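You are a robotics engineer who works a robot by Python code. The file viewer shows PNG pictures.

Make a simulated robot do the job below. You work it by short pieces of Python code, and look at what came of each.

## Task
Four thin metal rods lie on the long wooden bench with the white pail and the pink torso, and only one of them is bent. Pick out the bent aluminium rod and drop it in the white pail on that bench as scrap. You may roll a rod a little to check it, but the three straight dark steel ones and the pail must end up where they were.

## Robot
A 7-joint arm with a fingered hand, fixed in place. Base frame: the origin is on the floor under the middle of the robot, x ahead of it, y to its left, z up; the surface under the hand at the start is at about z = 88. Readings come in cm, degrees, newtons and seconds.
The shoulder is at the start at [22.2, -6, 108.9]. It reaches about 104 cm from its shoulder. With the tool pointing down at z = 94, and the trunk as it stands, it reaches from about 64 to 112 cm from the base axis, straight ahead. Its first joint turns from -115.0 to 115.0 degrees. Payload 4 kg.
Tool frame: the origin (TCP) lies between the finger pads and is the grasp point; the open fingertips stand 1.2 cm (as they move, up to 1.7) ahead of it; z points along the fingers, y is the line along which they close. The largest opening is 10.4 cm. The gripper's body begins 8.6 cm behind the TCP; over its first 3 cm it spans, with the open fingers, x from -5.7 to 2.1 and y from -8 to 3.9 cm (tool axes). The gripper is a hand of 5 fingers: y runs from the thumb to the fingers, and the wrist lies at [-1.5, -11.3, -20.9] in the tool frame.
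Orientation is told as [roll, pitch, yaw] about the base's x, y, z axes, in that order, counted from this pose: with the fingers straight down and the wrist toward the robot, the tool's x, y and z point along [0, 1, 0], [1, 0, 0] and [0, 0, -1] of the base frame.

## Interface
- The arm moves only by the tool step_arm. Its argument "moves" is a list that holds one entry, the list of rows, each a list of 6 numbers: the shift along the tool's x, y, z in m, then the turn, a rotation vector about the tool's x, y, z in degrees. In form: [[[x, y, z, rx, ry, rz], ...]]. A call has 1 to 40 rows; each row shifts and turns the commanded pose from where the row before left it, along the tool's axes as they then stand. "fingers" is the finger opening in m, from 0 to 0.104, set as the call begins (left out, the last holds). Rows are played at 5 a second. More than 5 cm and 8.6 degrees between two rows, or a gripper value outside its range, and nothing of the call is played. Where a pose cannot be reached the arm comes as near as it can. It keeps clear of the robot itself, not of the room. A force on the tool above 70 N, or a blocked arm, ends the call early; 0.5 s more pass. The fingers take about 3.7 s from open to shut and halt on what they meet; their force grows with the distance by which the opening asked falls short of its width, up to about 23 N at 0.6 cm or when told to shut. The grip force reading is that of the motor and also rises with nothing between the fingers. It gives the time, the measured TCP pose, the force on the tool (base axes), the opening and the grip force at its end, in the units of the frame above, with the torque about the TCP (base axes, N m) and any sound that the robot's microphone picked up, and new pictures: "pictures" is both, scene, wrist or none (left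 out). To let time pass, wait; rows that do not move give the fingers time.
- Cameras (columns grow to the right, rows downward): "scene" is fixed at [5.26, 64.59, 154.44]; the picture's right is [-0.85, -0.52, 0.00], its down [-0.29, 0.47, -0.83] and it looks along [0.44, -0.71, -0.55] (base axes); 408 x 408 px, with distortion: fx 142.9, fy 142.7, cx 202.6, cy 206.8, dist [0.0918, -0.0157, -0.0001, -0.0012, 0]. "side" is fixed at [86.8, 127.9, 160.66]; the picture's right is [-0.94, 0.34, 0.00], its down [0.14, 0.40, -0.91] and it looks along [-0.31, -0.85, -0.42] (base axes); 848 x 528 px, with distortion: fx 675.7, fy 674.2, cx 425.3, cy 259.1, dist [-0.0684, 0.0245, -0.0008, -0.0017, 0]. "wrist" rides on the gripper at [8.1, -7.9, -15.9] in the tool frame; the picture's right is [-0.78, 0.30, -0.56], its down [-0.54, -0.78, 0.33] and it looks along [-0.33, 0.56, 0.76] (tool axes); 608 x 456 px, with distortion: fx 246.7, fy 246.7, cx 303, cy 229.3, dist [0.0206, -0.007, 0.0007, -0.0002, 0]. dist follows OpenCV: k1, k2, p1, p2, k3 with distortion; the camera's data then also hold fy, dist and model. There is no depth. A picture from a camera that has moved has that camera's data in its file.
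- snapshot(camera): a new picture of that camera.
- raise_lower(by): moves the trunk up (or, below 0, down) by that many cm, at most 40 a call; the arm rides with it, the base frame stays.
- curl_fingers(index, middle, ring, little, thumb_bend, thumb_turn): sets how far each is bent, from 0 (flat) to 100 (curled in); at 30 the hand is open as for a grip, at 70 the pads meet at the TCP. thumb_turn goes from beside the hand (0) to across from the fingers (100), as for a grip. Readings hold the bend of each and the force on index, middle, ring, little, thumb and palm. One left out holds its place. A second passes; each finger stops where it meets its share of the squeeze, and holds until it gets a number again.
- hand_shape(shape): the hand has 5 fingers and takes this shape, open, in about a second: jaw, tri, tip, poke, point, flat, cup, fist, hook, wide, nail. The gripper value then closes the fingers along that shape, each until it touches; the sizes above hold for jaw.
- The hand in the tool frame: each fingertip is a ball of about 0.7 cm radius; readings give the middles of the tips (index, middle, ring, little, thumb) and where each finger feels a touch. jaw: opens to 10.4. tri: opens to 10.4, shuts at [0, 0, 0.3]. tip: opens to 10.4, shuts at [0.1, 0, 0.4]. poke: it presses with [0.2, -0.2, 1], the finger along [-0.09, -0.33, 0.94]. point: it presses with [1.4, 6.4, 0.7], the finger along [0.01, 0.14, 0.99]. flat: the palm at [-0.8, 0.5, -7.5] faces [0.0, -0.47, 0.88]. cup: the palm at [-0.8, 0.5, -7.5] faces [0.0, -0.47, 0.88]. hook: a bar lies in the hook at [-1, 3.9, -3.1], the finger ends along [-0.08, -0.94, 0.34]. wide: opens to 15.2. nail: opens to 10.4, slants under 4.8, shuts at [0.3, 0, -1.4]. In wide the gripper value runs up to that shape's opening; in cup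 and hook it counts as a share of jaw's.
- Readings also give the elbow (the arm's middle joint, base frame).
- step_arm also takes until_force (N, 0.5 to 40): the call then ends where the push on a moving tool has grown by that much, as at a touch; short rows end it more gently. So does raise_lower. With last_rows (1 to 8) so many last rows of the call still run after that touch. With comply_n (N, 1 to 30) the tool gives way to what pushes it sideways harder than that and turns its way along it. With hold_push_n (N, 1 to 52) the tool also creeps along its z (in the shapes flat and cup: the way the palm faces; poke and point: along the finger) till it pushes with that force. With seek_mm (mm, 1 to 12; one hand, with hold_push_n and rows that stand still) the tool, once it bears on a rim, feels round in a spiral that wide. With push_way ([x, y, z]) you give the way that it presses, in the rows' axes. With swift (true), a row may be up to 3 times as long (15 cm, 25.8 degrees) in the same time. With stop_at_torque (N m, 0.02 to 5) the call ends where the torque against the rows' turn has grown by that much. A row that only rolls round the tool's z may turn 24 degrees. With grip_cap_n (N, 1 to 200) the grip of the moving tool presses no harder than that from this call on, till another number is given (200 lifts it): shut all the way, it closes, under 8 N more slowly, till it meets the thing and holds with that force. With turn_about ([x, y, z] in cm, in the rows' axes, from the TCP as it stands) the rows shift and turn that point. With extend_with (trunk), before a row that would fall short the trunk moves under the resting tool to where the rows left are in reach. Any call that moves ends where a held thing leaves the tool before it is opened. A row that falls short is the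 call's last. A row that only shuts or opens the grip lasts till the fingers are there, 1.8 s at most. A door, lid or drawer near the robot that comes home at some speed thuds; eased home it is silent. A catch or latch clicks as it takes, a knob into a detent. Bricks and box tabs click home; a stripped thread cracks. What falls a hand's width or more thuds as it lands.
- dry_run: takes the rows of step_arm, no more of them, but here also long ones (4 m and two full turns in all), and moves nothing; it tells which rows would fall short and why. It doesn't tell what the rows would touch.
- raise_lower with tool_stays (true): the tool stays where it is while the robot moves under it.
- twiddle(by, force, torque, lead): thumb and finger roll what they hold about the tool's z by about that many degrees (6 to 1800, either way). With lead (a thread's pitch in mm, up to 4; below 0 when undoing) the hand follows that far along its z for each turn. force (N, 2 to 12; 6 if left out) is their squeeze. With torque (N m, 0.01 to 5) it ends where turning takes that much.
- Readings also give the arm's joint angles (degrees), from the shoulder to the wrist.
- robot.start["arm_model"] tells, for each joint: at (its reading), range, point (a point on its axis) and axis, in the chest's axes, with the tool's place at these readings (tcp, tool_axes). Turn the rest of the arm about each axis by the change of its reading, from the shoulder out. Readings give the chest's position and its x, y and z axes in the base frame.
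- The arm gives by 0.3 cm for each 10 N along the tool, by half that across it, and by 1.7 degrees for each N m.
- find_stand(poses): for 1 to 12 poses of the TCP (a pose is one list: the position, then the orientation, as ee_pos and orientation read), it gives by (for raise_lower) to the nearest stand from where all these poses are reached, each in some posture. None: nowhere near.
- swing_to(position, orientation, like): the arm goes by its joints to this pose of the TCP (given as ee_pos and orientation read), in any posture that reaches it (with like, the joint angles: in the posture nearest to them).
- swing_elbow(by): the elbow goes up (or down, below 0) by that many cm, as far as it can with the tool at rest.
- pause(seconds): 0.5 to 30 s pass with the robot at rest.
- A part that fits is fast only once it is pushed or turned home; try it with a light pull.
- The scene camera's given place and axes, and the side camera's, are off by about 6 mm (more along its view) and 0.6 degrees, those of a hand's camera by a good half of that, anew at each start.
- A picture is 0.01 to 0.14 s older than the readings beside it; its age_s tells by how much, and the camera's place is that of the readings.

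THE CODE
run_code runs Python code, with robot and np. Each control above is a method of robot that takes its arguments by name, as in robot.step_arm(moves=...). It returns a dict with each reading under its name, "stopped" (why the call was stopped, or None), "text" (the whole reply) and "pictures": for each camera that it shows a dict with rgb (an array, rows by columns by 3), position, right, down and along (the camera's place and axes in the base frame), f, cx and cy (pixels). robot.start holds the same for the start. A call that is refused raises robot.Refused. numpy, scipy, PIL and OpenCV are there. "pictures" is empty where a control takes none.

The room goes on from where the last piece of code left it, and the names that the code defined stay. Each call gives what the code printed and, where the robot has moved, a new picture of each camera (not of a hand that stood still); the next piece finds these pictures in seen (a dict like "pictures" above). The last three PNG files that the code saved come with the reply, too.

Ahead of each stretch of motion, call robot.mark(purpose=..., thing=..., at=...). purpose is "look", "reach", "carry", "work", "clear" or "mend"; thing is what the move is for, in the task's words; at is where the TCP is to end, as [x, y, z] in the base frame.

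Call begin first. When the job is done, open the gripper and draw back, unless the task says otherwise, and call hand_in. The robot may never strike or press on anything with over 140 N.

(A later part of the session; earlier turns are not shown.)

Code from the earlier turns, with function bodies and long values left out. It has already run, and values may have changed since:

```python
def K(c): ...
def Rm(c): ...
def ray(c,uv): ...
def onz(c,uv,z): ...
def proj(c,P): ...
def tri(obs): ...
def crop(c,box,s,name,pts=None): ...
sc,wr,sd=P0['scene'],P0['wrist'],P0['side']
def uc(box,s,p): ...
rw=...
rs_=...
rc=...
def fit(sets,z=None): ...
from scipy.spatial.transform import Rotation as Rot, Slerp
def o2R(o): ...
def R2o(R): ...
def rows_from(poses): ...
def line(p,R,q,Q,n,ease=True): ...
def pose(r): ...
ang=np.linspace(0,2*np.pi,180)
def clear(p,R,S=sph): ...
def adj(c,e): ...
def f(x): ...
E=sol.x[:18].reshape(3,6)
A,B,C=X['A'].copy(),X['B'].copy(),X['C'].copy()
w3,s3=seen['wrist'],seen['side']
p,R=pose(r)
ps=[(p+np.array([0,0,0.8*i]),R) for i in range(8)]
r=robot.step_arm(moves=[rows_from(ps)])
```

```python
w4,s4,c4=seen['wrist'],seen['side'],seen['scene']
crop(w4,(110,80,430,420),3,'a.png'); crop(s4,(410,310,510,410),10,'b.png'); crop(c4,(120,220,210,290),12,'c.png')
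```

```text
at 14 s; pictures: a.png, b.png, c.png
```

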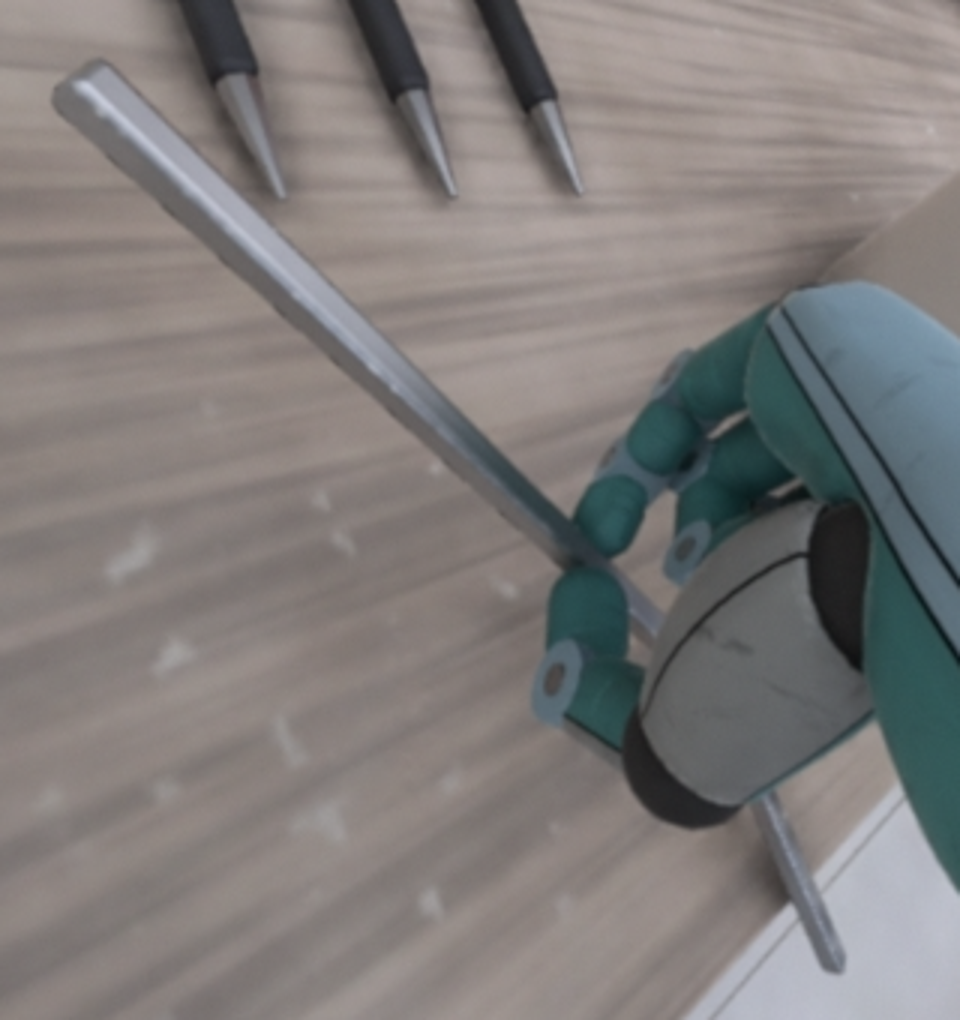

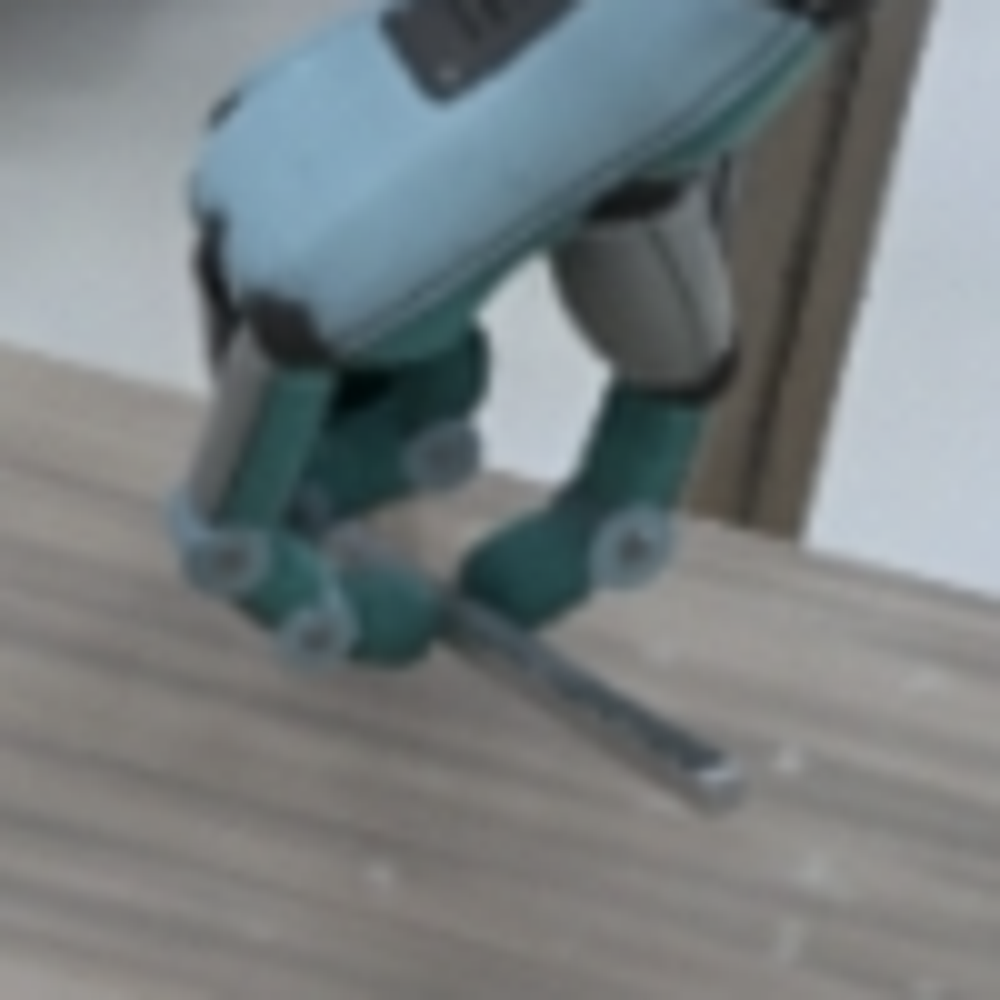

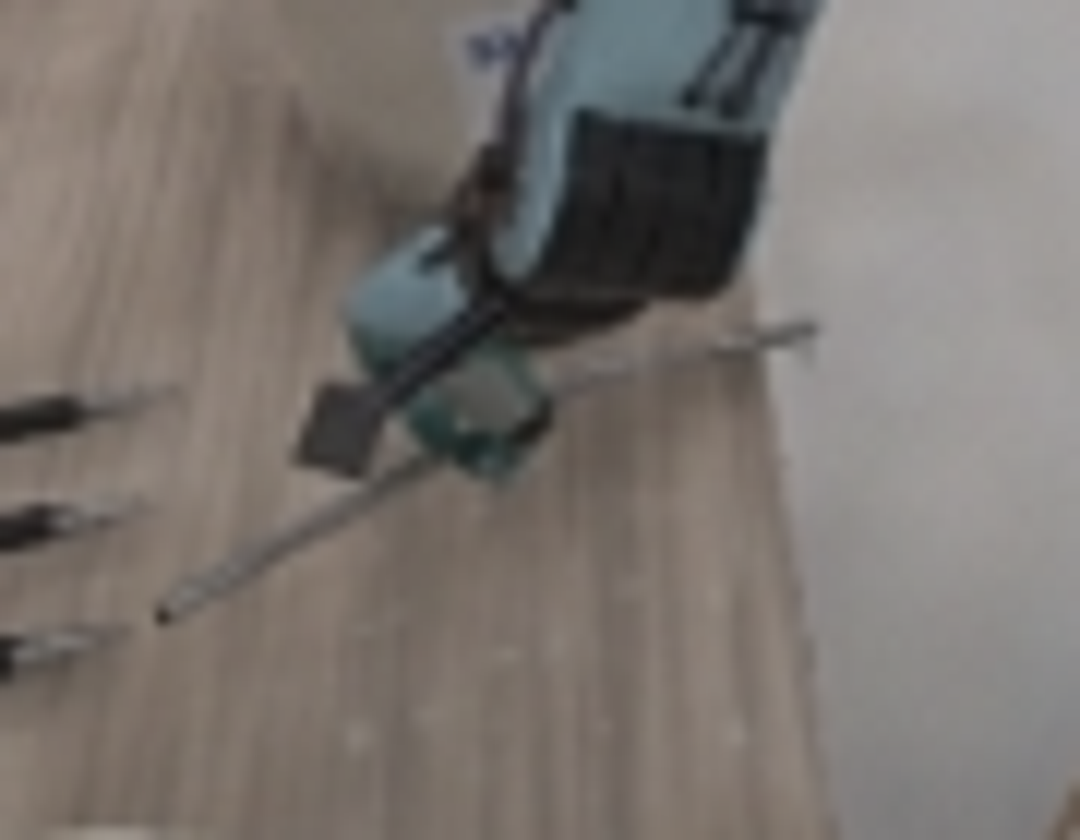

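```python
W=lambda c:adj(c,E[0]); SD=lambda c:adj(c,E[1]); SC=lambda c:adj(c,E[2])
A4=tri([(W(w4),uc((110,80),3,(80,82))),(SD(s4),uc((410,310),10,(720,785))),(SC(c4),uc((120,220),12,(160,615)))])
C4=tri([(W(w4),uc((110,80),3,(836,966))),(SC(c4),uc((120,220),12,(815,328)))])
print(A4,C4,np.linalg.norm(A4[0]-C4[0]),np.linalg.norm(A-C))
p,R=pose(r); g=p+R@np.array([0.3,-0.2,-1.4]); print(g,np.linalg.norm(A4[0]-g),np.linalg.norm(C4[0]-g))
B4=A4[0]+(g-A4[0])/np.linalg.norm(g-A4[0])*19.85; print(B4)
for t in np.linspace(0,1,11):
    q=B4+(C4[0]-B4)*t; print(q.round(2), round(q[0]+q[1],1))
print([onz(W(w4),uc((110,80),3,q),88).round(1) for q in [(690,1010),(790,900),(890,790)]])
```

```text
(array([48.66523982, 49.55836544, 98.36782999]), [0.1, 0.06, 0.08]) (array([42.45123866, 21.61663854, 88.36650803]), [0.1, 0.1]) 30.32128548795282 31.025696262030102
[48.1164847  37.54724055 94.12068747] 12.75172430938825 17.860282030603134
[47.81101894 30.86122117 91.75650614]
[47.81 30.86 91.76] 78.7
[47.28 29.94 91.42] 77.2
[46.74 29.01 91.08] 75.8
[46.2  28.09 90.74] 74.3
[45.67 27.16 90.4 ] 72.8
[45.13 26.24 90.06] 71.4
[44.6  25.31 89.72] 69.9
[44.06 24.39 89.38] 68.4
[43.52 23.47 89.04] 67.0
[42.99 22.54 88.71] 65.5
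[42.45 21.62 88.37] 64.1
[array([40.1, 27.3, 88. ]), array([43.8, 23.7, 88. ]), array([48.7, 18.8, 88. ])]
at 14 s; pictures: none, as the robot has not moved
```

```python
r=robot.step_arm(moves=[[[0,0,0,0,0,0]]*2],fingers=0.0,grip_cap_n=9); print(r['text'])
ff=r['finger forces']
if ff[0]>2 and ff[4]>2 and r['width']>0.2:
    p,R=pose(r)
    gl=np.array([0.3,-0.2,-1.4]); g=p+R@gl
    R1=o2R([40,0,0]); 
    ps=[(q-Q@gl,Q) for q,Q in line(g,R,g+np.array([1,-1.5,16.5]),R1,14)]
    rows=rows_from(ps); d=robot.dry_run(moves=[rows]); print(d['text'])
    if d['text'].startswith('every'):
        r=robot.step_arm(moves=[rows]); print(r['text'])
```

```text
clock: 14.1
ee_pos: [48.28, 37.23, 92.7]
orientation: [0.2, -0.1, -3.6]
contact_force: [0.2, -0.5, -0.6]
mean force: [0.29, 0.0, -0.63]
torque: [0.0, 0.0, -0.01]
width: 0.33
grip_force: 8.8
shape: nail
bend: [75.0, 100.0, 100.0, 100.0, 50.0, 100.0]
finger forces: [7.4, 0.0, 0.0, 0.1, 7.4, 0.0]
fingertips: [[0.36, 0.72, -1.39], [-0.93, -0.32, -5.82], [-2.44, -0.52, -6.49], [-3.67, -0.6, -6.92], [0.31, -1.23, -1.5]]
touch: [[0.2, 0.12, -1.15], -, -, -, [0.29, -0.58, -1.23]]
joint angles: [-64.5, 27.8, 7.7, 123.6, -70.2, 42.2, 134.6]
elbow: [31.91, 15.41, 144.56]
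joints allow a turn about the tool's z of: [160.0, -250.0]
trunk travel left (down, up): [-62.4, 28.6]
chest position: [22.25, -0.01, 108.85]
chest axes: [[1.0, 0.0, -0.0007], [0.0, 1.0, -0.0006], [0.0007, 0.0006, 1.0]]
every row is in reach
fingertips at the last pose, as now bent (base frame): [[50.0, 36.3, 110.7], [49.0, 32.5, 113.3], [48.8, 30.8, 112.8], [48.7, 29.6, 112.4], [48.1, 36.2, 110.8]]
clock: 19.8
ee_pos: [49.35, 36.91, 109.3]
orientation: [39.8, 0.1, -0.2]
contact_force: [-0.8, 0.3, -0.7]
torque: [-0.02, -0.02, -0.01]
width: 0.31
grip_force: 8.7
shape: nail
bend: [75.0, 100.0, 100.0, 100.0, 50.0, 100.0]
finger forces: [7.6, 0.0, 0.0, 0.1, 7.6, 0.1]
fingertips: [[0.36, 0.72, -1.39], [-0.93, -0.32, -5.82], [-2.56, -0.39, -6.46], [-3.67, -0.6, -6.92], [0.31, -1.23, -1.5]]
touch: [[0.17, 0.17, -1.06], -, -, -, [0.22, -0.56, -1.16]]
joint angles: [10.5, 59.5, 104.9, 138.7, -112.0, 80.3, 154.0]
elbow: [58.34, -8.99, 131.64]
joints allow a turn about the tool's z of: [30.0, -280.0]
trunk travel left (down, up): [-62.4, 28.6]
chest position: [22.27, -0.06, 108.86]
chest axes: [[1.0, 0.0, -0.0009], [0.0, 1.0, -0.0001], [0.0009, 0.0001, 1.0]]
at 20 s; pictures: scene, wrist, side
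```

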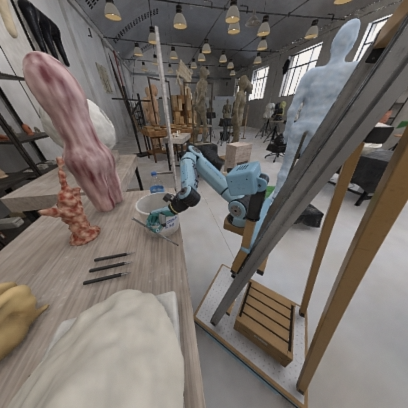

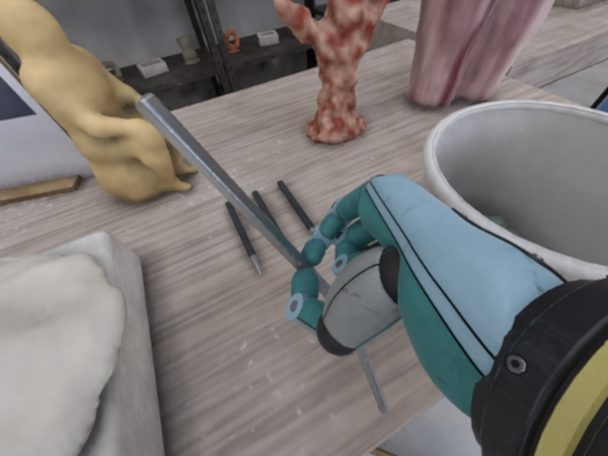

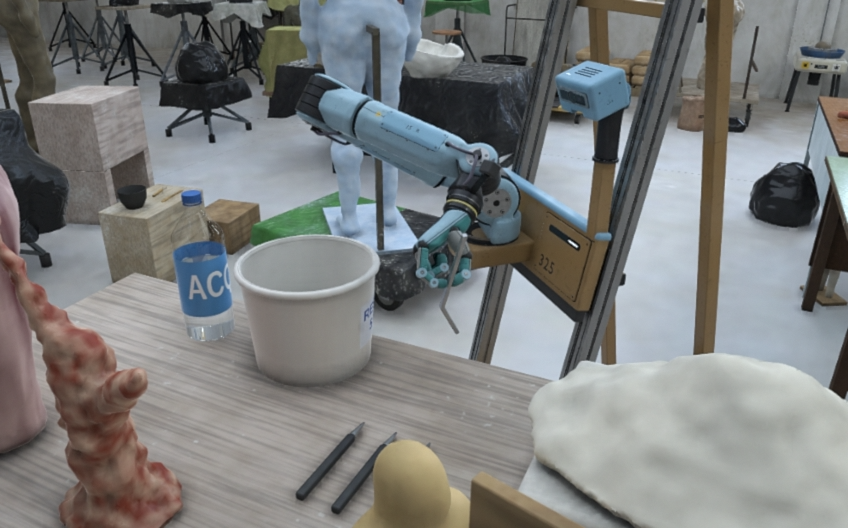

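```python
w5,s5,c5=seen['wrist'],seen['side'],seen['scene']
crop(w5,(110,80,430,420),3,'a.png'); crop(s5,(400,215,500,345),8,'b.png'); crop(c5,(120,190,210,260),12,'c.png')
```

```text
at 20 s; pictures: a.png, b.png, c.png
```

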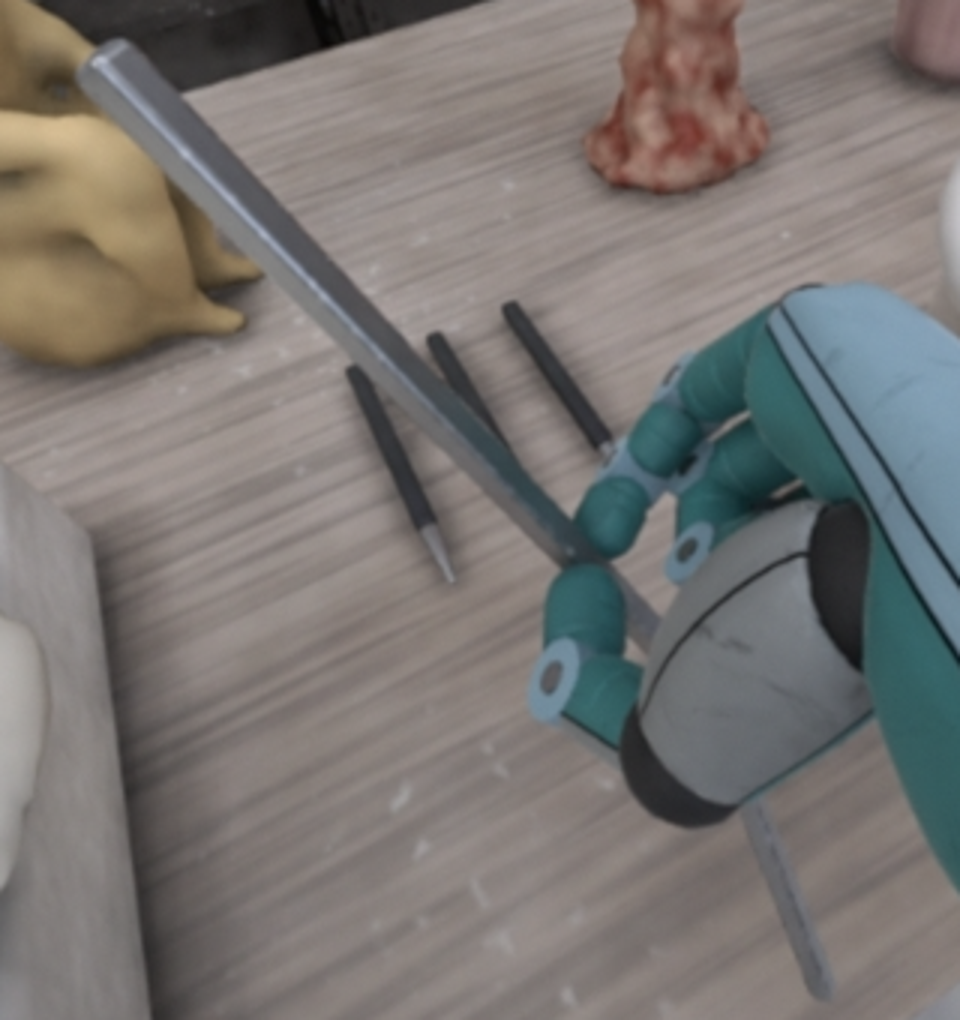

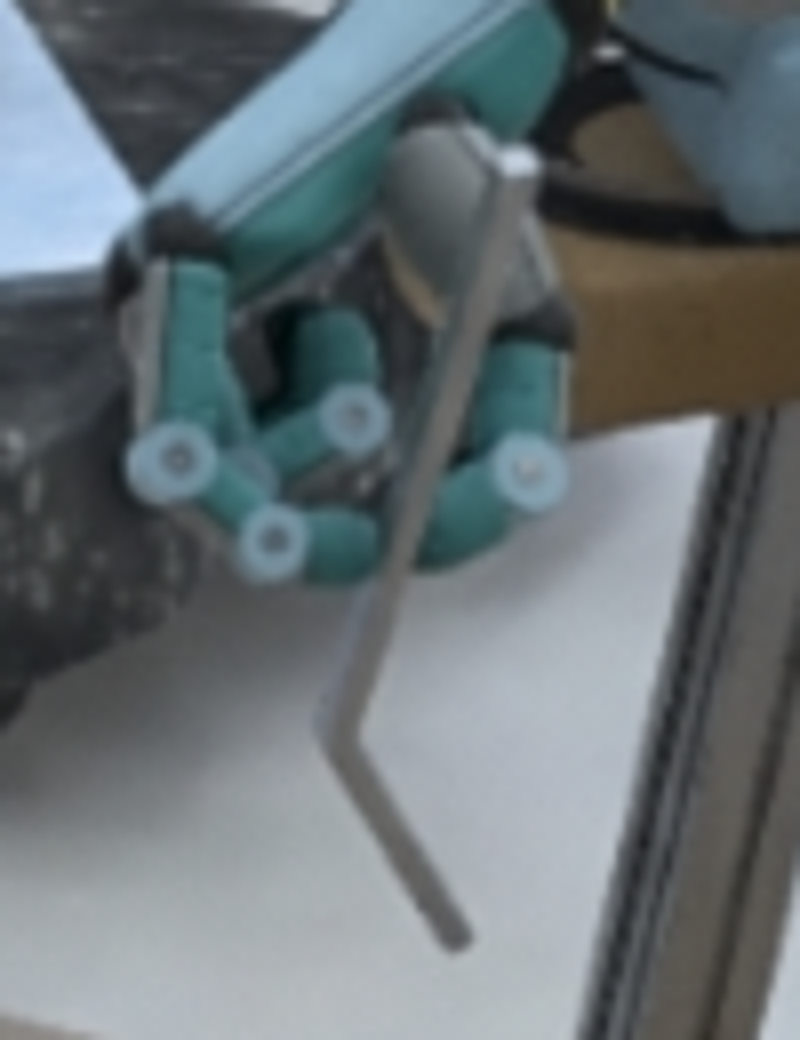

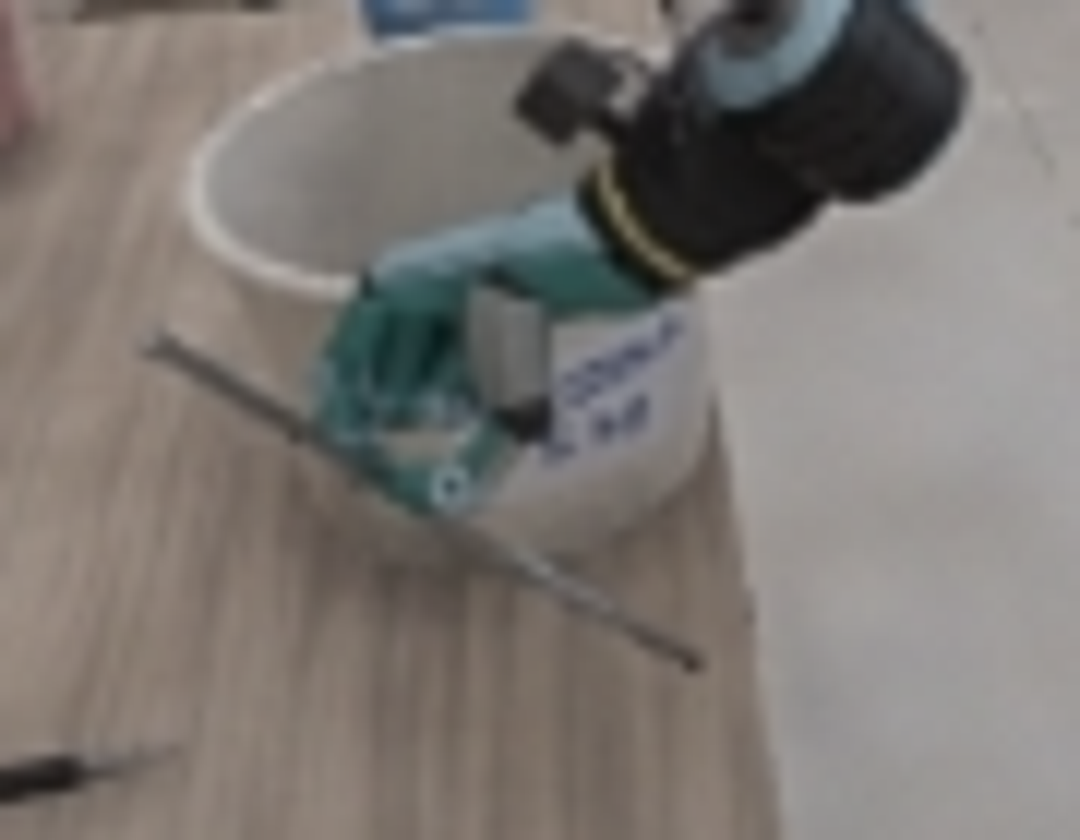

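```python
A5=tri([(W(w5),uc((110,80),3,(105,60))),(SD(s5),uc((400,215),8,(520,160))),(SC(c5),uc((120,190),12,(148,343)))])
C5=tri([(W(w5),uc((110,80),3,(824,993))),(SD(s5),uc((400,215),8,(458,942))),(SC(c5),uc((120,190),12,(701,665)))])
B5=tri([(SD(s5),uc((400,215),8,(335,735))),(SC(c5),uc((120,190),12,(510,560)))])
print(A5,B5,C5,np.linalg.norm(A5[0]-C5[0]))
p,R=pose(r)
loc=[R.T@(P[0]-p) for P in (A5,B5,C5)]; print(np.round(loc,1))
print('rim',fit([(W(wr),rw),(SD(sd),rs_),(SC(sc),rc)]))
print('inner base',fit([(W(wr),[uc((205,200),7,q) for q in [(320,345),(410,330),(500,380),(580,470),(620,580),(605,720),(550,810),(490,850)]])],88.6))
for z in (91,92,93):
  print('block',[onz(W(wr),uc((205,200),7,q),z).round(1) for q in [(412,425),(542,462),(452,768),(320,690)]])
print('block base',[onz(W(wr),uc((205,200),7,q),88.6).round(1) for q in [(375,412),(390,775)]])
print('pole',[onz(SC(sc),q,z).round(0) for q,z in [((177,195),88),((177,195),0)]],[ray(W(wr),q)[1].round(2) for q in [(480,222),(606,188)]],[ray(SC(sc),q)[1].round(2) for q in [(157,30),(177,195)]])
```

```text
(array([ 49.49980932,  42.82469265, 121.49398182]), [0.12, 0.11, 0.2]) (array([ 48.65153266,  32.44253328, 103.66051888]), [0.26, 0.26]) (array([43.73635937, 27.56702728, 95.0383475 ]), [0.06, 0.09, 0.11]) 31.079161748457377
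[[ 12.4   0.1  -5.6]
 [ -7.   -0.7   1.5]
 [-16.3  -5.6   5. ]]
rim (array([ 68.45,  15.25,  12.45, 107.7 ]), np.float64(0.18))
inner base (array([ 68.74,  14.88,  10.66, 106.  ]), np.float64(0.19))
block [array([74.3, 17.9, 91. ]), array([75.8, 12.1, 91. ]), array([63.2, 10.8, 91. ]), array([63.5, 16.8, 91. ])]
block [array([73.8, 18.2, 92. ]), array([75.4, 12.5, 92. ]), array([62.9, 11.2, 92. ]), array([63.2, 17.1, 92. ])]
block [array([73.4, 18.5, 93. ]), array([74.9, 12.9, 93. ]), array([62.6, 11.6, 93. ]), array([62.9, 17.4, 93. ])]
block base [array([75. , 18.8, 88.6]), array([62.5, 12.1, 88.6])]
pole [array([ 89., -24.,  88.]), array([ 200., -141.,    0.])] [array([ 0.64, -0.71, -0.29]), array([ 0.66, -0.75, -0.03])] [array([ 0.66, -0.71,  0.25]), array([ 0.6 , -0.64, -0.48])]
at 20 s; pictures: none, as the robot has not moved
```

```python
pc=np.array([68.6,15.1]); rim=np.c_[pc[0]+12.45*np.cos(ang),pc[1]+12.45*np.sin(ang),np.full(180,107.7)]
rod=[(loc[0]*t+loc[1]*(1-t),0.4) for t in np.linspace(0,1,30)]+[(loc[2]*t+loc[1]*(1-t),0.4) for t in np.linspace(0,1,20)]
for roll in (30,33,36,40):
  for Ct in ([65.7,7.5,89.6],[64.5,8,89.6]):
    Q=o2R([roll,0,0]); q=np.array(Ct)-Q@loc[2]
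    print(roll,Ct,q.round(1),round(clear(q,Q),1),round(clear(q,Q,rod),1),(q+Q@loc[0]).round(1))
from scipy.interpolate import CubicSpline
def curve(pts,R,Q,n):
    pts=np.array(pts,float); s=np.r_[0,np.cumsum(np.linalg.norm(np.diff(pts,axis=0),axis=1))]; s/=s[-1]
    cs=CubicSpline(s,pts,bc_type='natural'); sl=Slerp([0,1],Rot.from_matrix([R,Q])); t=np.linspace(0,1,n+1); t=np.clip(0.3*t+0.7*t*t*(3-2*t),0,1)
    return [(cs(x),sl(x).as_matrix()) for x in t]
p,R=pose(r); Rd=o2R([34,0,0])
ps=curve([p,[52,34.5,119],[59,29,126.3],[67,23.5,126.5],[70.6,21.2,121],[71,20.2,114]],R,Rd,22)
for q,Q in ps: print(q.round(1),(q+Q@loc[2]).round(1),round(clear(q,Q),1),round(clear(q,Q,rod),1))
qd=np.array([65.3,7.6,89.6])-Rd@loc[2]; print(qd)
print(robot.dry_run(moves=[rows_from(ps+line(ps[-1][0],Rd,qd,Rd,5)[1:]+line(qd,Rd,qd+[-4,-2,22],Rd,6)[1:])])['text'])
```

```text
30 [65.7, 7.5, 89.6] [ 71.3  19.2 102.1] 3.0 2.5 [ 71.4  27.1 113.1]
30 [64.5, 8, 89.6] [ 70.1  19.7 102.1] 3.7 2.3 [ 70.2  27.6 113.1]
33 [65.7, 7.5, 89.6] [ 71.3  18.5 102.7] 2.6 3.9 [ 71.4  25.8 114.1]
33 [64.5, 8, 89.6] [ 70.1  19.  102.7] 3.2 3.7 [ 70.2  26.3 114.1]
36 [65.7, 7.5, 89.6] [ 71.3  17.8 103.2] 1.9 5.2 [ 71.4  24.5 115. ]
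36 [64.5, 8, 89.6] [ 70.1  18.3 103.2] 2.7 5.0 [ 70.2  25.  115. ]
40 [65.7, 7.5, 89.6] [ 71.3  16.8 103.9] 1.0 6.8 [ 71.4  22.7 116.1]
40 [64.5, 8, 89.6] [ 70.1  17.3 103.9] 1.8 6.8 [ 70.2  23.2 116.1]
[ 49.4  36.9 109.3] [43.7 27.6 95. ] 7.5 13.5
[ 49.5  36.8 110.1] [43.9 27.4 95.9] 7.8 13.1
[ 49.7  36.5 111.3] [44.1 27.1 97. ] 8.3 12.6
[ 50.   36.3 112.7] [44.4 26.8 98.5] 8.7 12.0
[ 50.4  35.9 114.4] [ 44.8  26.4 100.3] 9.4 11.4
[ 51.   35.4 116.3] [ 45.4  25.8 102.2] 10.1 10.9
[ 51.7  34.8 118.3] [ 46.1  25.1 104.3] 10.8 10.1
[ 52.7  33.9 120.3] [ 47.1  24.2 106.3] 11.7 9.2
[ 54.   32.8 122.3] [ 48.4  23.  108.3] 12.7 8.0
[ 55.7  31.5 124. ] [ 50.1  21.6 110.1] 13.8 6.6
[ 57.6  30.1 125.5] [ 52.   20.1 111.7] 15.0 5.2
[ 59.8  28.4 126.6] [ 54.2  18.4 112.9] 16.2 4.6
[ 62.1  26.8 127.3] [ 56.6  16.6 113.6] 17.4 4.9
[ 64.5  25.1 127.4] [ 58.9  14.9 113.8] 18.3 5.6
[ 66.6  23.7 126.7] [ 61.   13.4 113.1] 17.8 6.1
[ 68.4  22.6 125.3] [ 62.8  12.2 111.7] 16.6 6.2
[ 69.7  21.8 123.3] [ 64.1  11.4 109.8] 14.8 5.9
[ 70.5  21.2 121.2] [ 65.   10.7 107.8] 12.8 5.7
[ 70.9  20.9 119.2] [ 65.4  10.3 105.9] 11.0 5.8
[ 71.1  20.6 117.5] [ 65.5   9.9 104.1] 9.4 6.3
[ 71.1  20.4 116. ] [ 65.5   9.7 102.7] 8.2 7.0
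[ 71.   20.3 114.8] [ 65.5   9.6 101.5] 7.2 7.6
[ 71.   20.2 114. ] [ 65.4   9.4 100.7] 6.6 8.0
[ 70.8560936   18.3567936  102.85217144]
every row is in reach
fingertips at the last pose, as now bent (base frame): [[67.6, 15.9, 126.4], [66.6, 12.4, 129.3], [66.5, 10.7, 129.0], [66.3, 9.4, 128.7], [65.7, 15.8, 126.4]]
at 20 s; pictures: scene, wrist, side
```

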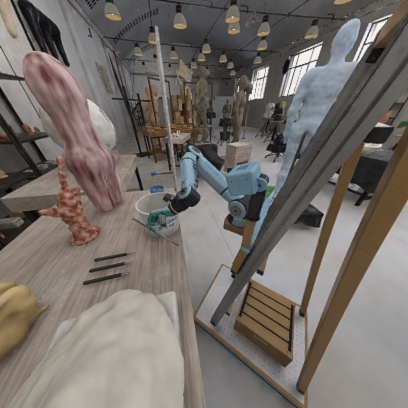

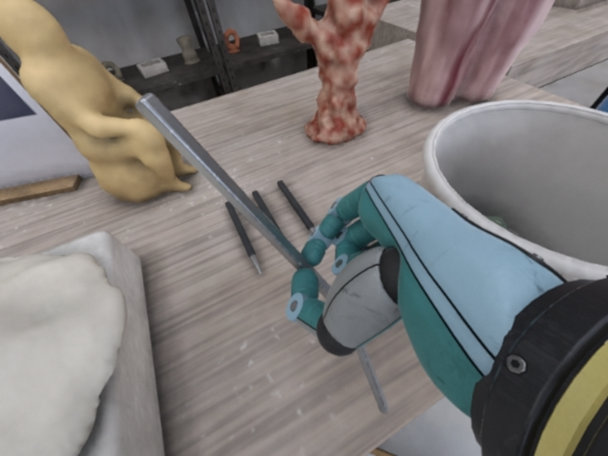

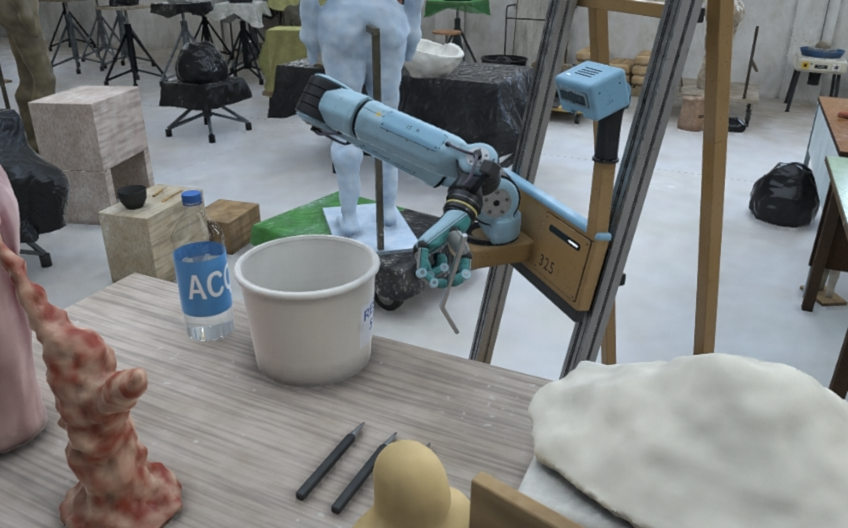

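```python
robot.mark(purpose="carry",thing="bent aluminium rod",at=[70.6,18.5,103.0])
r=robot.step_arm(moves=[rows_from(ps)]); print(r['text'])
```

```text
clock: 25.4
ee_pos: [71.01, 20.16, 114.18]
orientation: [33.9, 0.2, 0.2]
contact_force: [-0.8, -0.5, -0.8]
torque: [0.02, 0.0, -0.03]
width: 0.31
grip_force: 8.6
shape: nail
bend: [75.0, 100.0, 100.0, 100.0, 50.0, 100.0]
finger forces: [8.1, 0.0, 0.1, 0.0, 8.0, 0.0]
fingertips: [[0.36, 0.72, -1.39], [-0.93, -0.32, -5.82], [-2.56, -0.39, -6.46], [-3.67, -0.6, -6.92], [0.31, -1.23, -1.5]]
touch: [[0.15, 0.21, -0.97], -, -, -, [0.17, -0.6, -1.32]]
joint angles: [38.7, 77.2, 116.4, 123.1, -103.1, 74.5, 102.6]
elbow: [56.36, -28.64, 119.81]
joints allow a turn about the tool's z of: [170.0, -250.0]
trunk travel left (down, up): [-62.4, 28.6]
chest position: [22.36, -0.16, 109.01]
chest axes: [[1.0, 0.0, -0.001], [0.0, 1.0, 0.0004], [0.001, -0.0004, 1.0]]
at 25 s; pictures: scene, wrist, side
```

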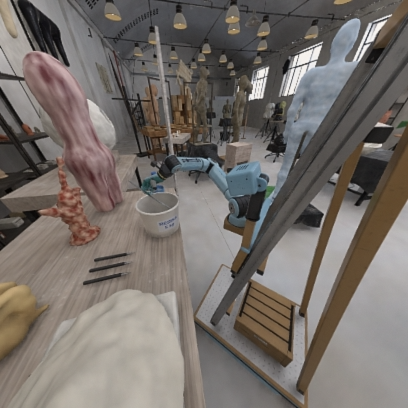

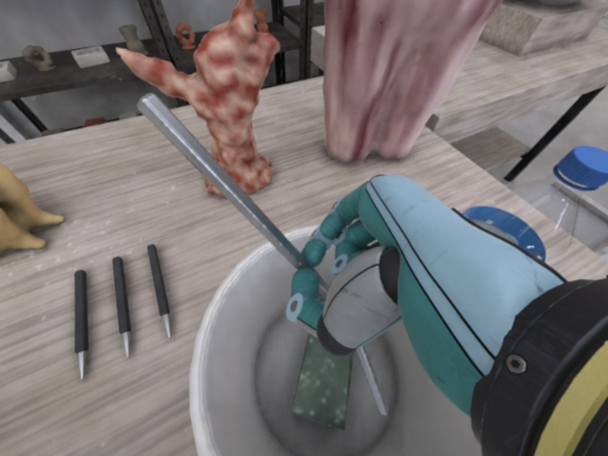

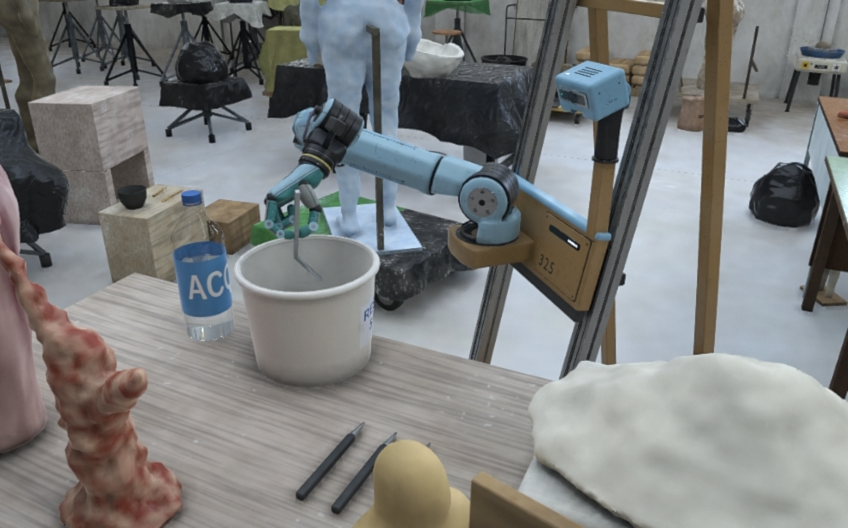

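```python
w6,s6,c6=seen['wrist'],seen['side'],seen['scene']
base=np.c_[68.7+10.65*np.cos(ang),14.9+10.65*np.sin(ang),np.full(180,88.6)]
crop(w6,(180,220,500,456),4,'a.png',np.r_[proj(W(w6),rim[::3]),proj(W(w6),base[::4]),proj(W(w6),[[65,7.7,88.6]])])
for a,b in [((412,425),(309,337)),((452,768),(344.5,427.5)),((320,690),(293,412))]:
    print(tri([(W(wr),uc((205,200),7,a)),(W(w6),b)]))
crop(s6,(220,90,400,310),5,'b.png'); crop(c6,(125,145,225,245),10,'c.png')
```

```text
(array([70.88853018, 19.17595225, 96.87559393]), [0.87, 0.87])
(array([62.60302018, 11.67723185, 93.14678494]), [0.0, 0.0])
(array([62.22419916, 18.13344309, 95.30612114]), [0.08, 0.08])
at 25 s; pictures: a.png, b.png, c.png
```

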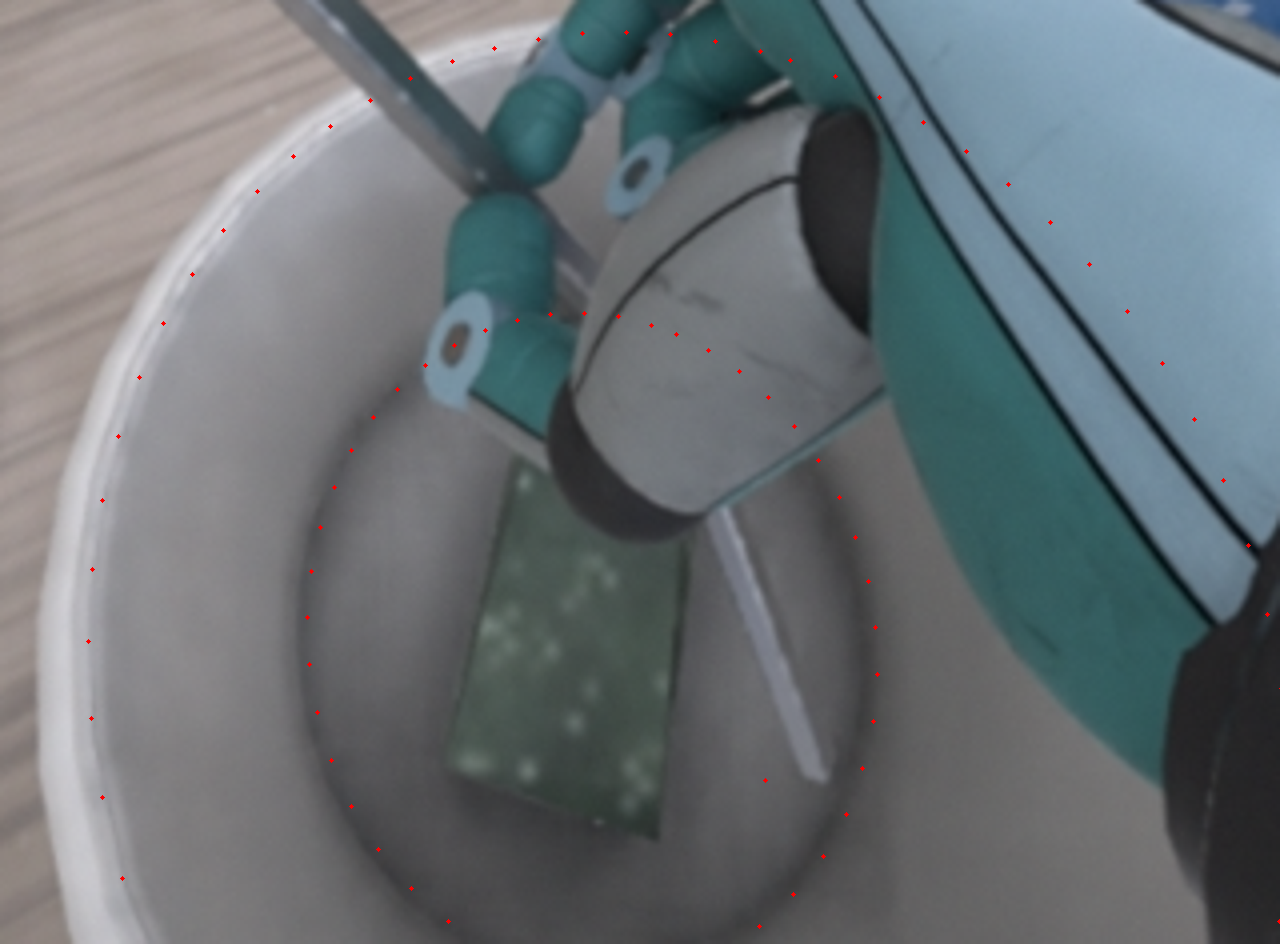

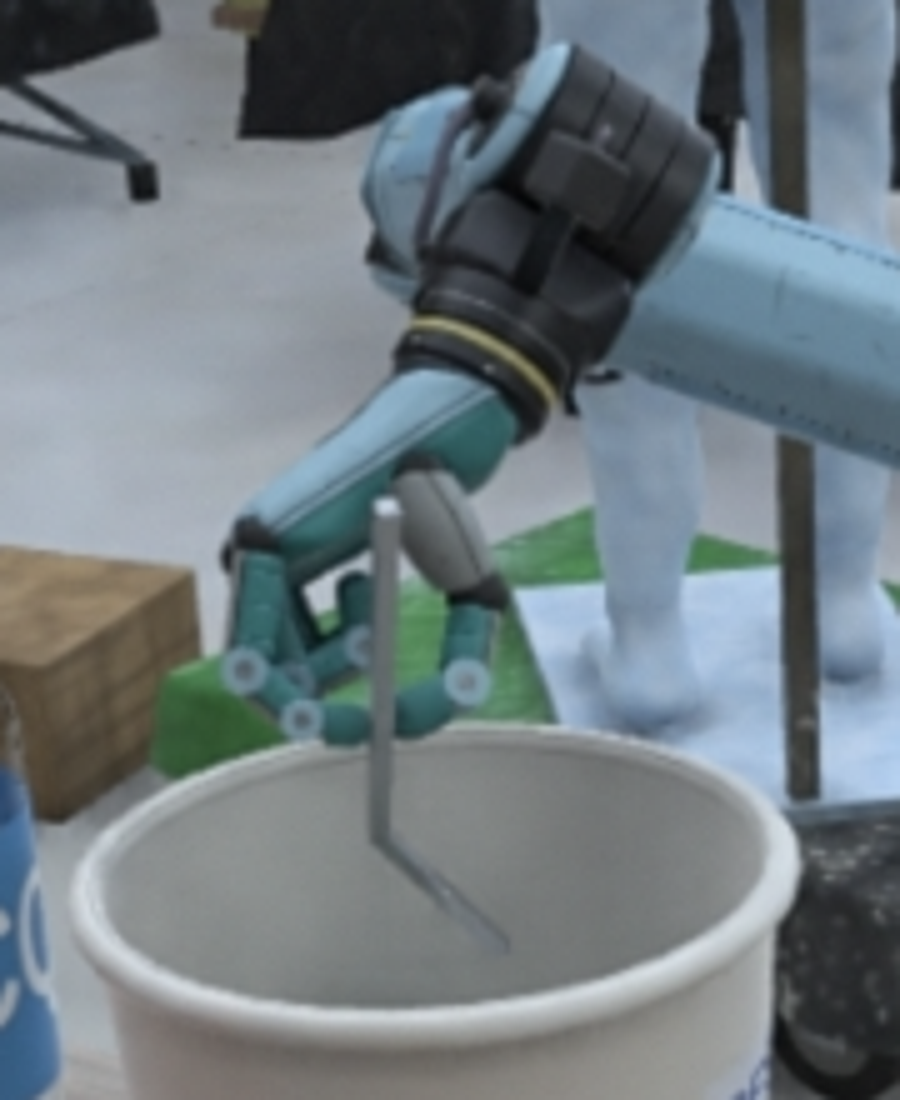

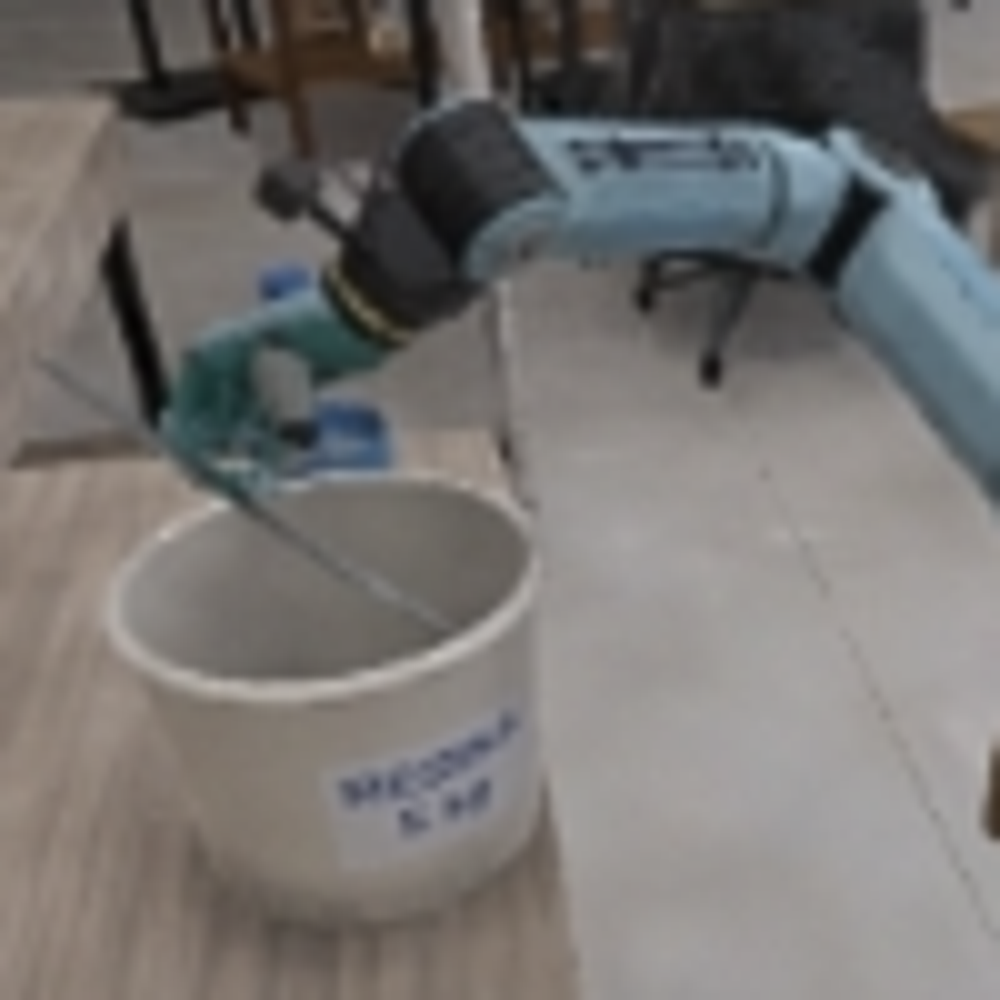

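```python
p,R=pose(r)
qd=np.array([70.6,18.4,102.7]); print(clear(qd,Rd),clear(qd,Rd,rod),qd+Rd@loc[2])
robot.mark(purpose="carry",thing="bent aluminium rod",at=[float(x) for x in qd])
r=robot.step_arm(moves=[rows_from(line(p,R,qd,Rd,10))]); print(r['text'])
```

```text
2.9438796233564184 4.2454252806092425 [65.0439064   7.6432064  89.44782856]
clock: 27.9
ee_pos: [70.56, 18.44, 102.53]
orientation: [33.9, 0.2, 0.2]
contact_force: [-0.3, 1.2, 0.3]
torque: [0.01, -0.01, -0.01]
width: 0.31
grip_force: 9.1
shape: nail
bend: [75.0, 100.0, 100.0, 100.0, 50.0, 100.0]
finger forces: [8.1, 0.0, 0.0, 0.0, 8.1, 0.1]
fingertips: [[0.36, 0.72, -1.39], [-0.93, -0.32, -5.82], [-2.56, -0.39, -6.46], [-3.67, -0.6, -6.92], [0.31, -1.23, -1.5]]
touch: [[0.06, 0.18, -0.96], -, -, -, [0.22, -0.59, -1.16]]
joint angles: [42.2, 86.8, 105.5, 131.9, -117.2, 71.3, 106.3]
elbow: [56.12, -31.63, 112.18]
joints allow a turn about the tool's z of: [200.0, -60.0]
trunk travel left (down, up): [-62.4, 28.6]
chest position: [22.38, -0.13, 108.76]
chest axes: [[1.0, 0.0, -0.001], [0.0, 1.0, 0.0004], [0.001, -0.0004, 1.0]]
at 28 s; pictures: scene, wrist, side
```

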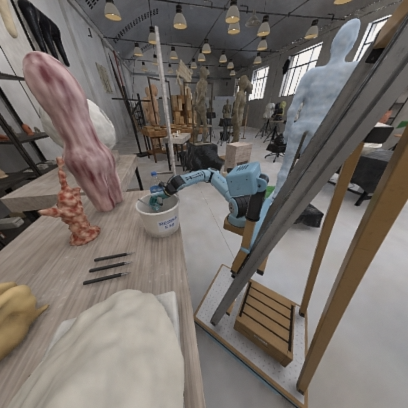

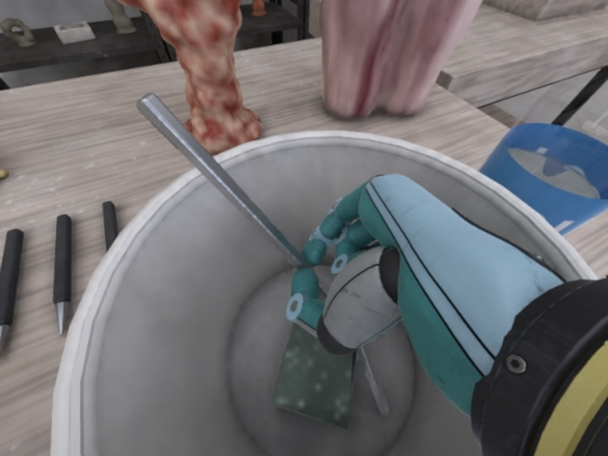

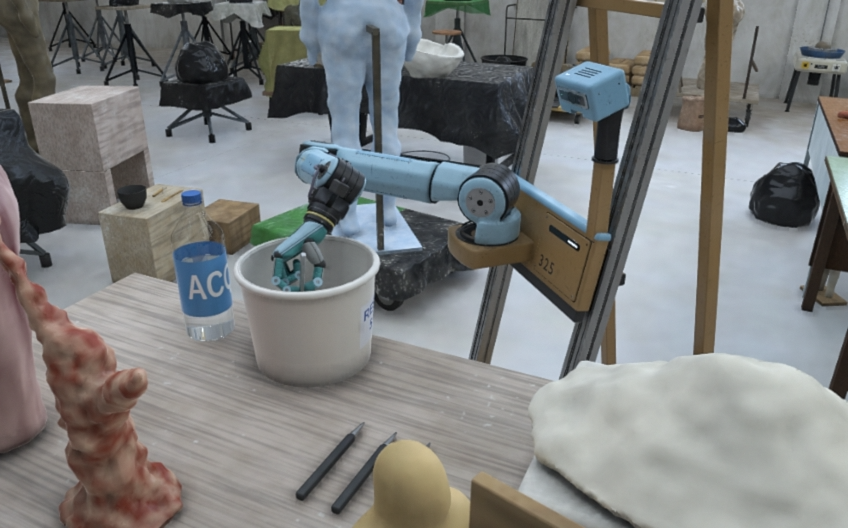

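```python
robot.mark(purpose="clear",thing="bent aluminium rod",at=[66.0,16.0,126.0])
r=robot.step_arm(moves=[[[0,0,0,0,0,0]]*2],fingers=0.035); print(r['text'])
```

```text
clock: 29.9
ee_pos: [70.59, 18.48, 102.51]
orientation: [34.2, -0.2, -0.4]
contact_force: [1.0, -0.3, 0.5]
mean force: [0.12, 0.22, -0.19]
torque: [0.01, 0.01, 0.0]
width: 3.52
grip_force: 0.0
shape: nail
bend: [67.0, 93.0, 95.0, 96.0, 47.0, 100.0]
finger forces: [0.1, 0.0, 0.0, 0.0, 0.0, 0.0]
fingertips: [[0.19, 2.47, -1.44], [-0.89, -0.43, -4.75], [-2.45, -0.75, -5.56], [-3.6, -0.85, -6.19], [0.24, -2.65, -1.49]]
joint angles: [42.1, 86.9, 105.4, 132.2, -118.1, 71.5, 107.1]
elbow: [56.12, -31.62, 112.34]
joints allow a turn about the tool's z of: [200.0, -60.0]
trunk travel left (down, up): [-62.4, 28.6]
chest position: [22.38, -0.13, 108.75]
chest axes: [[1.0, 0.0, -0.001], [0.0, 1.0, 0.0005], [0.001, -0.0005, 1.0]]
at 30 s; pictures: scene, wrist, side
```

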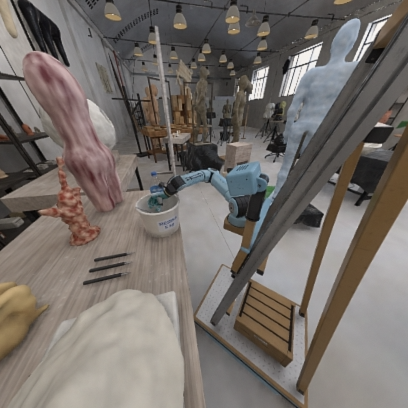

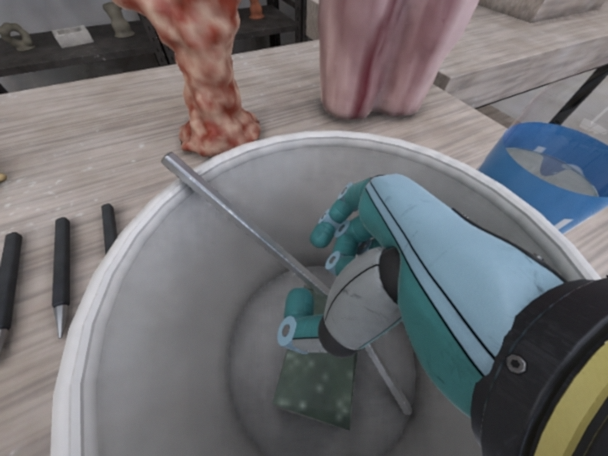

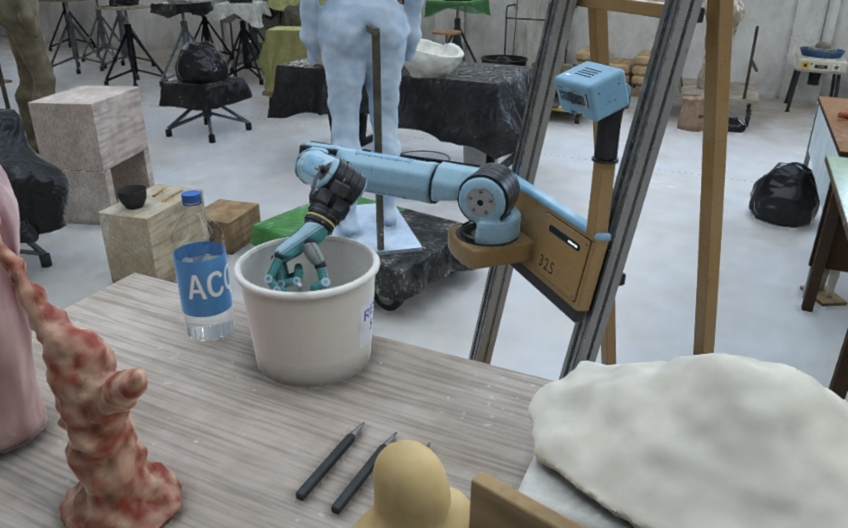

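```python
p,R=pose(r)
ps=line(p,R,np.array([66.0,16.5,127.0]),Rd,12)
print([round(clear(q,Q),1) for q,Q in ps])
rows=rows_from(ps); d=robot.dry_run(moves=[rows]); print(d['text'])
if d['text'].startswith('every'):
    robot.mark(purpose="clear",thing="bent aluminium rod",at=[66.0,16.5,127.0])
    r=robot.step_arm(moves=[rows],fingers=0.104); print(r['text'])
```

```text
[np.float64(2.8), np.float64(3.1), np.float64(3.5), np.float64(4.6), np.float64(6.1), np.float64(7.5), np.float64(9.3), np.float64(11.0), np.float64(12.9), np.float64(14.7), np.float64(16.3), np.float64(17.7), np.float64(18.6)]
every row is in reach
fingertips at the last pose, as now bent (base frame): [[68.5, 16.0, 128.4], [65.7, 13.2, 130.6], [65.4, 11.4, 130.4], [65.3, 10.1, 130.3], [63.4, 15.9, 128.5]]
clock: 32.9
ee_pos: [65.96, 16.51, 127.23]
orientation: [33.9, 0.3, 0.1]
contact_force: [0.1, -0.3, -0.6]
torque: [-0.03, 0.0, 0.01]
width: 9.65
grip_force: 0.0
shape: nail
bend: [32.0, 93.0, 95.0, 96.0, 33.0, 97.0]
finger forces: [0.1, 0.1, 0.0, 0.0, 0.0, 0.0]
fingertips: [[-0.01, 5.87, 0.23], [-0.89, -0.43, -4.75], [-2.49, -0.6, -5.49], [-3.71, -0.83, -6.18], [-0.03, -5.92, 0.12]]
joint angles: [42.9, 68.6, 132.1, 117.2, -86.5, 82.0, 97.8]
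elbow: [52.19, -29.97, 126.85]
joints allow a turn about the tool's z of: [150.0, -240.0]
trunk travel left (down, up): [-62.4, 28.6]
chest position: [22.37, -0.13, 108.73]
chest axes: [[1.0, 0.0, -0.001], [0.0, 1.0, 0.0004], [0.001, -0.0004, 1.0]]
at 33 s; pictures: scene, wrist, side
```

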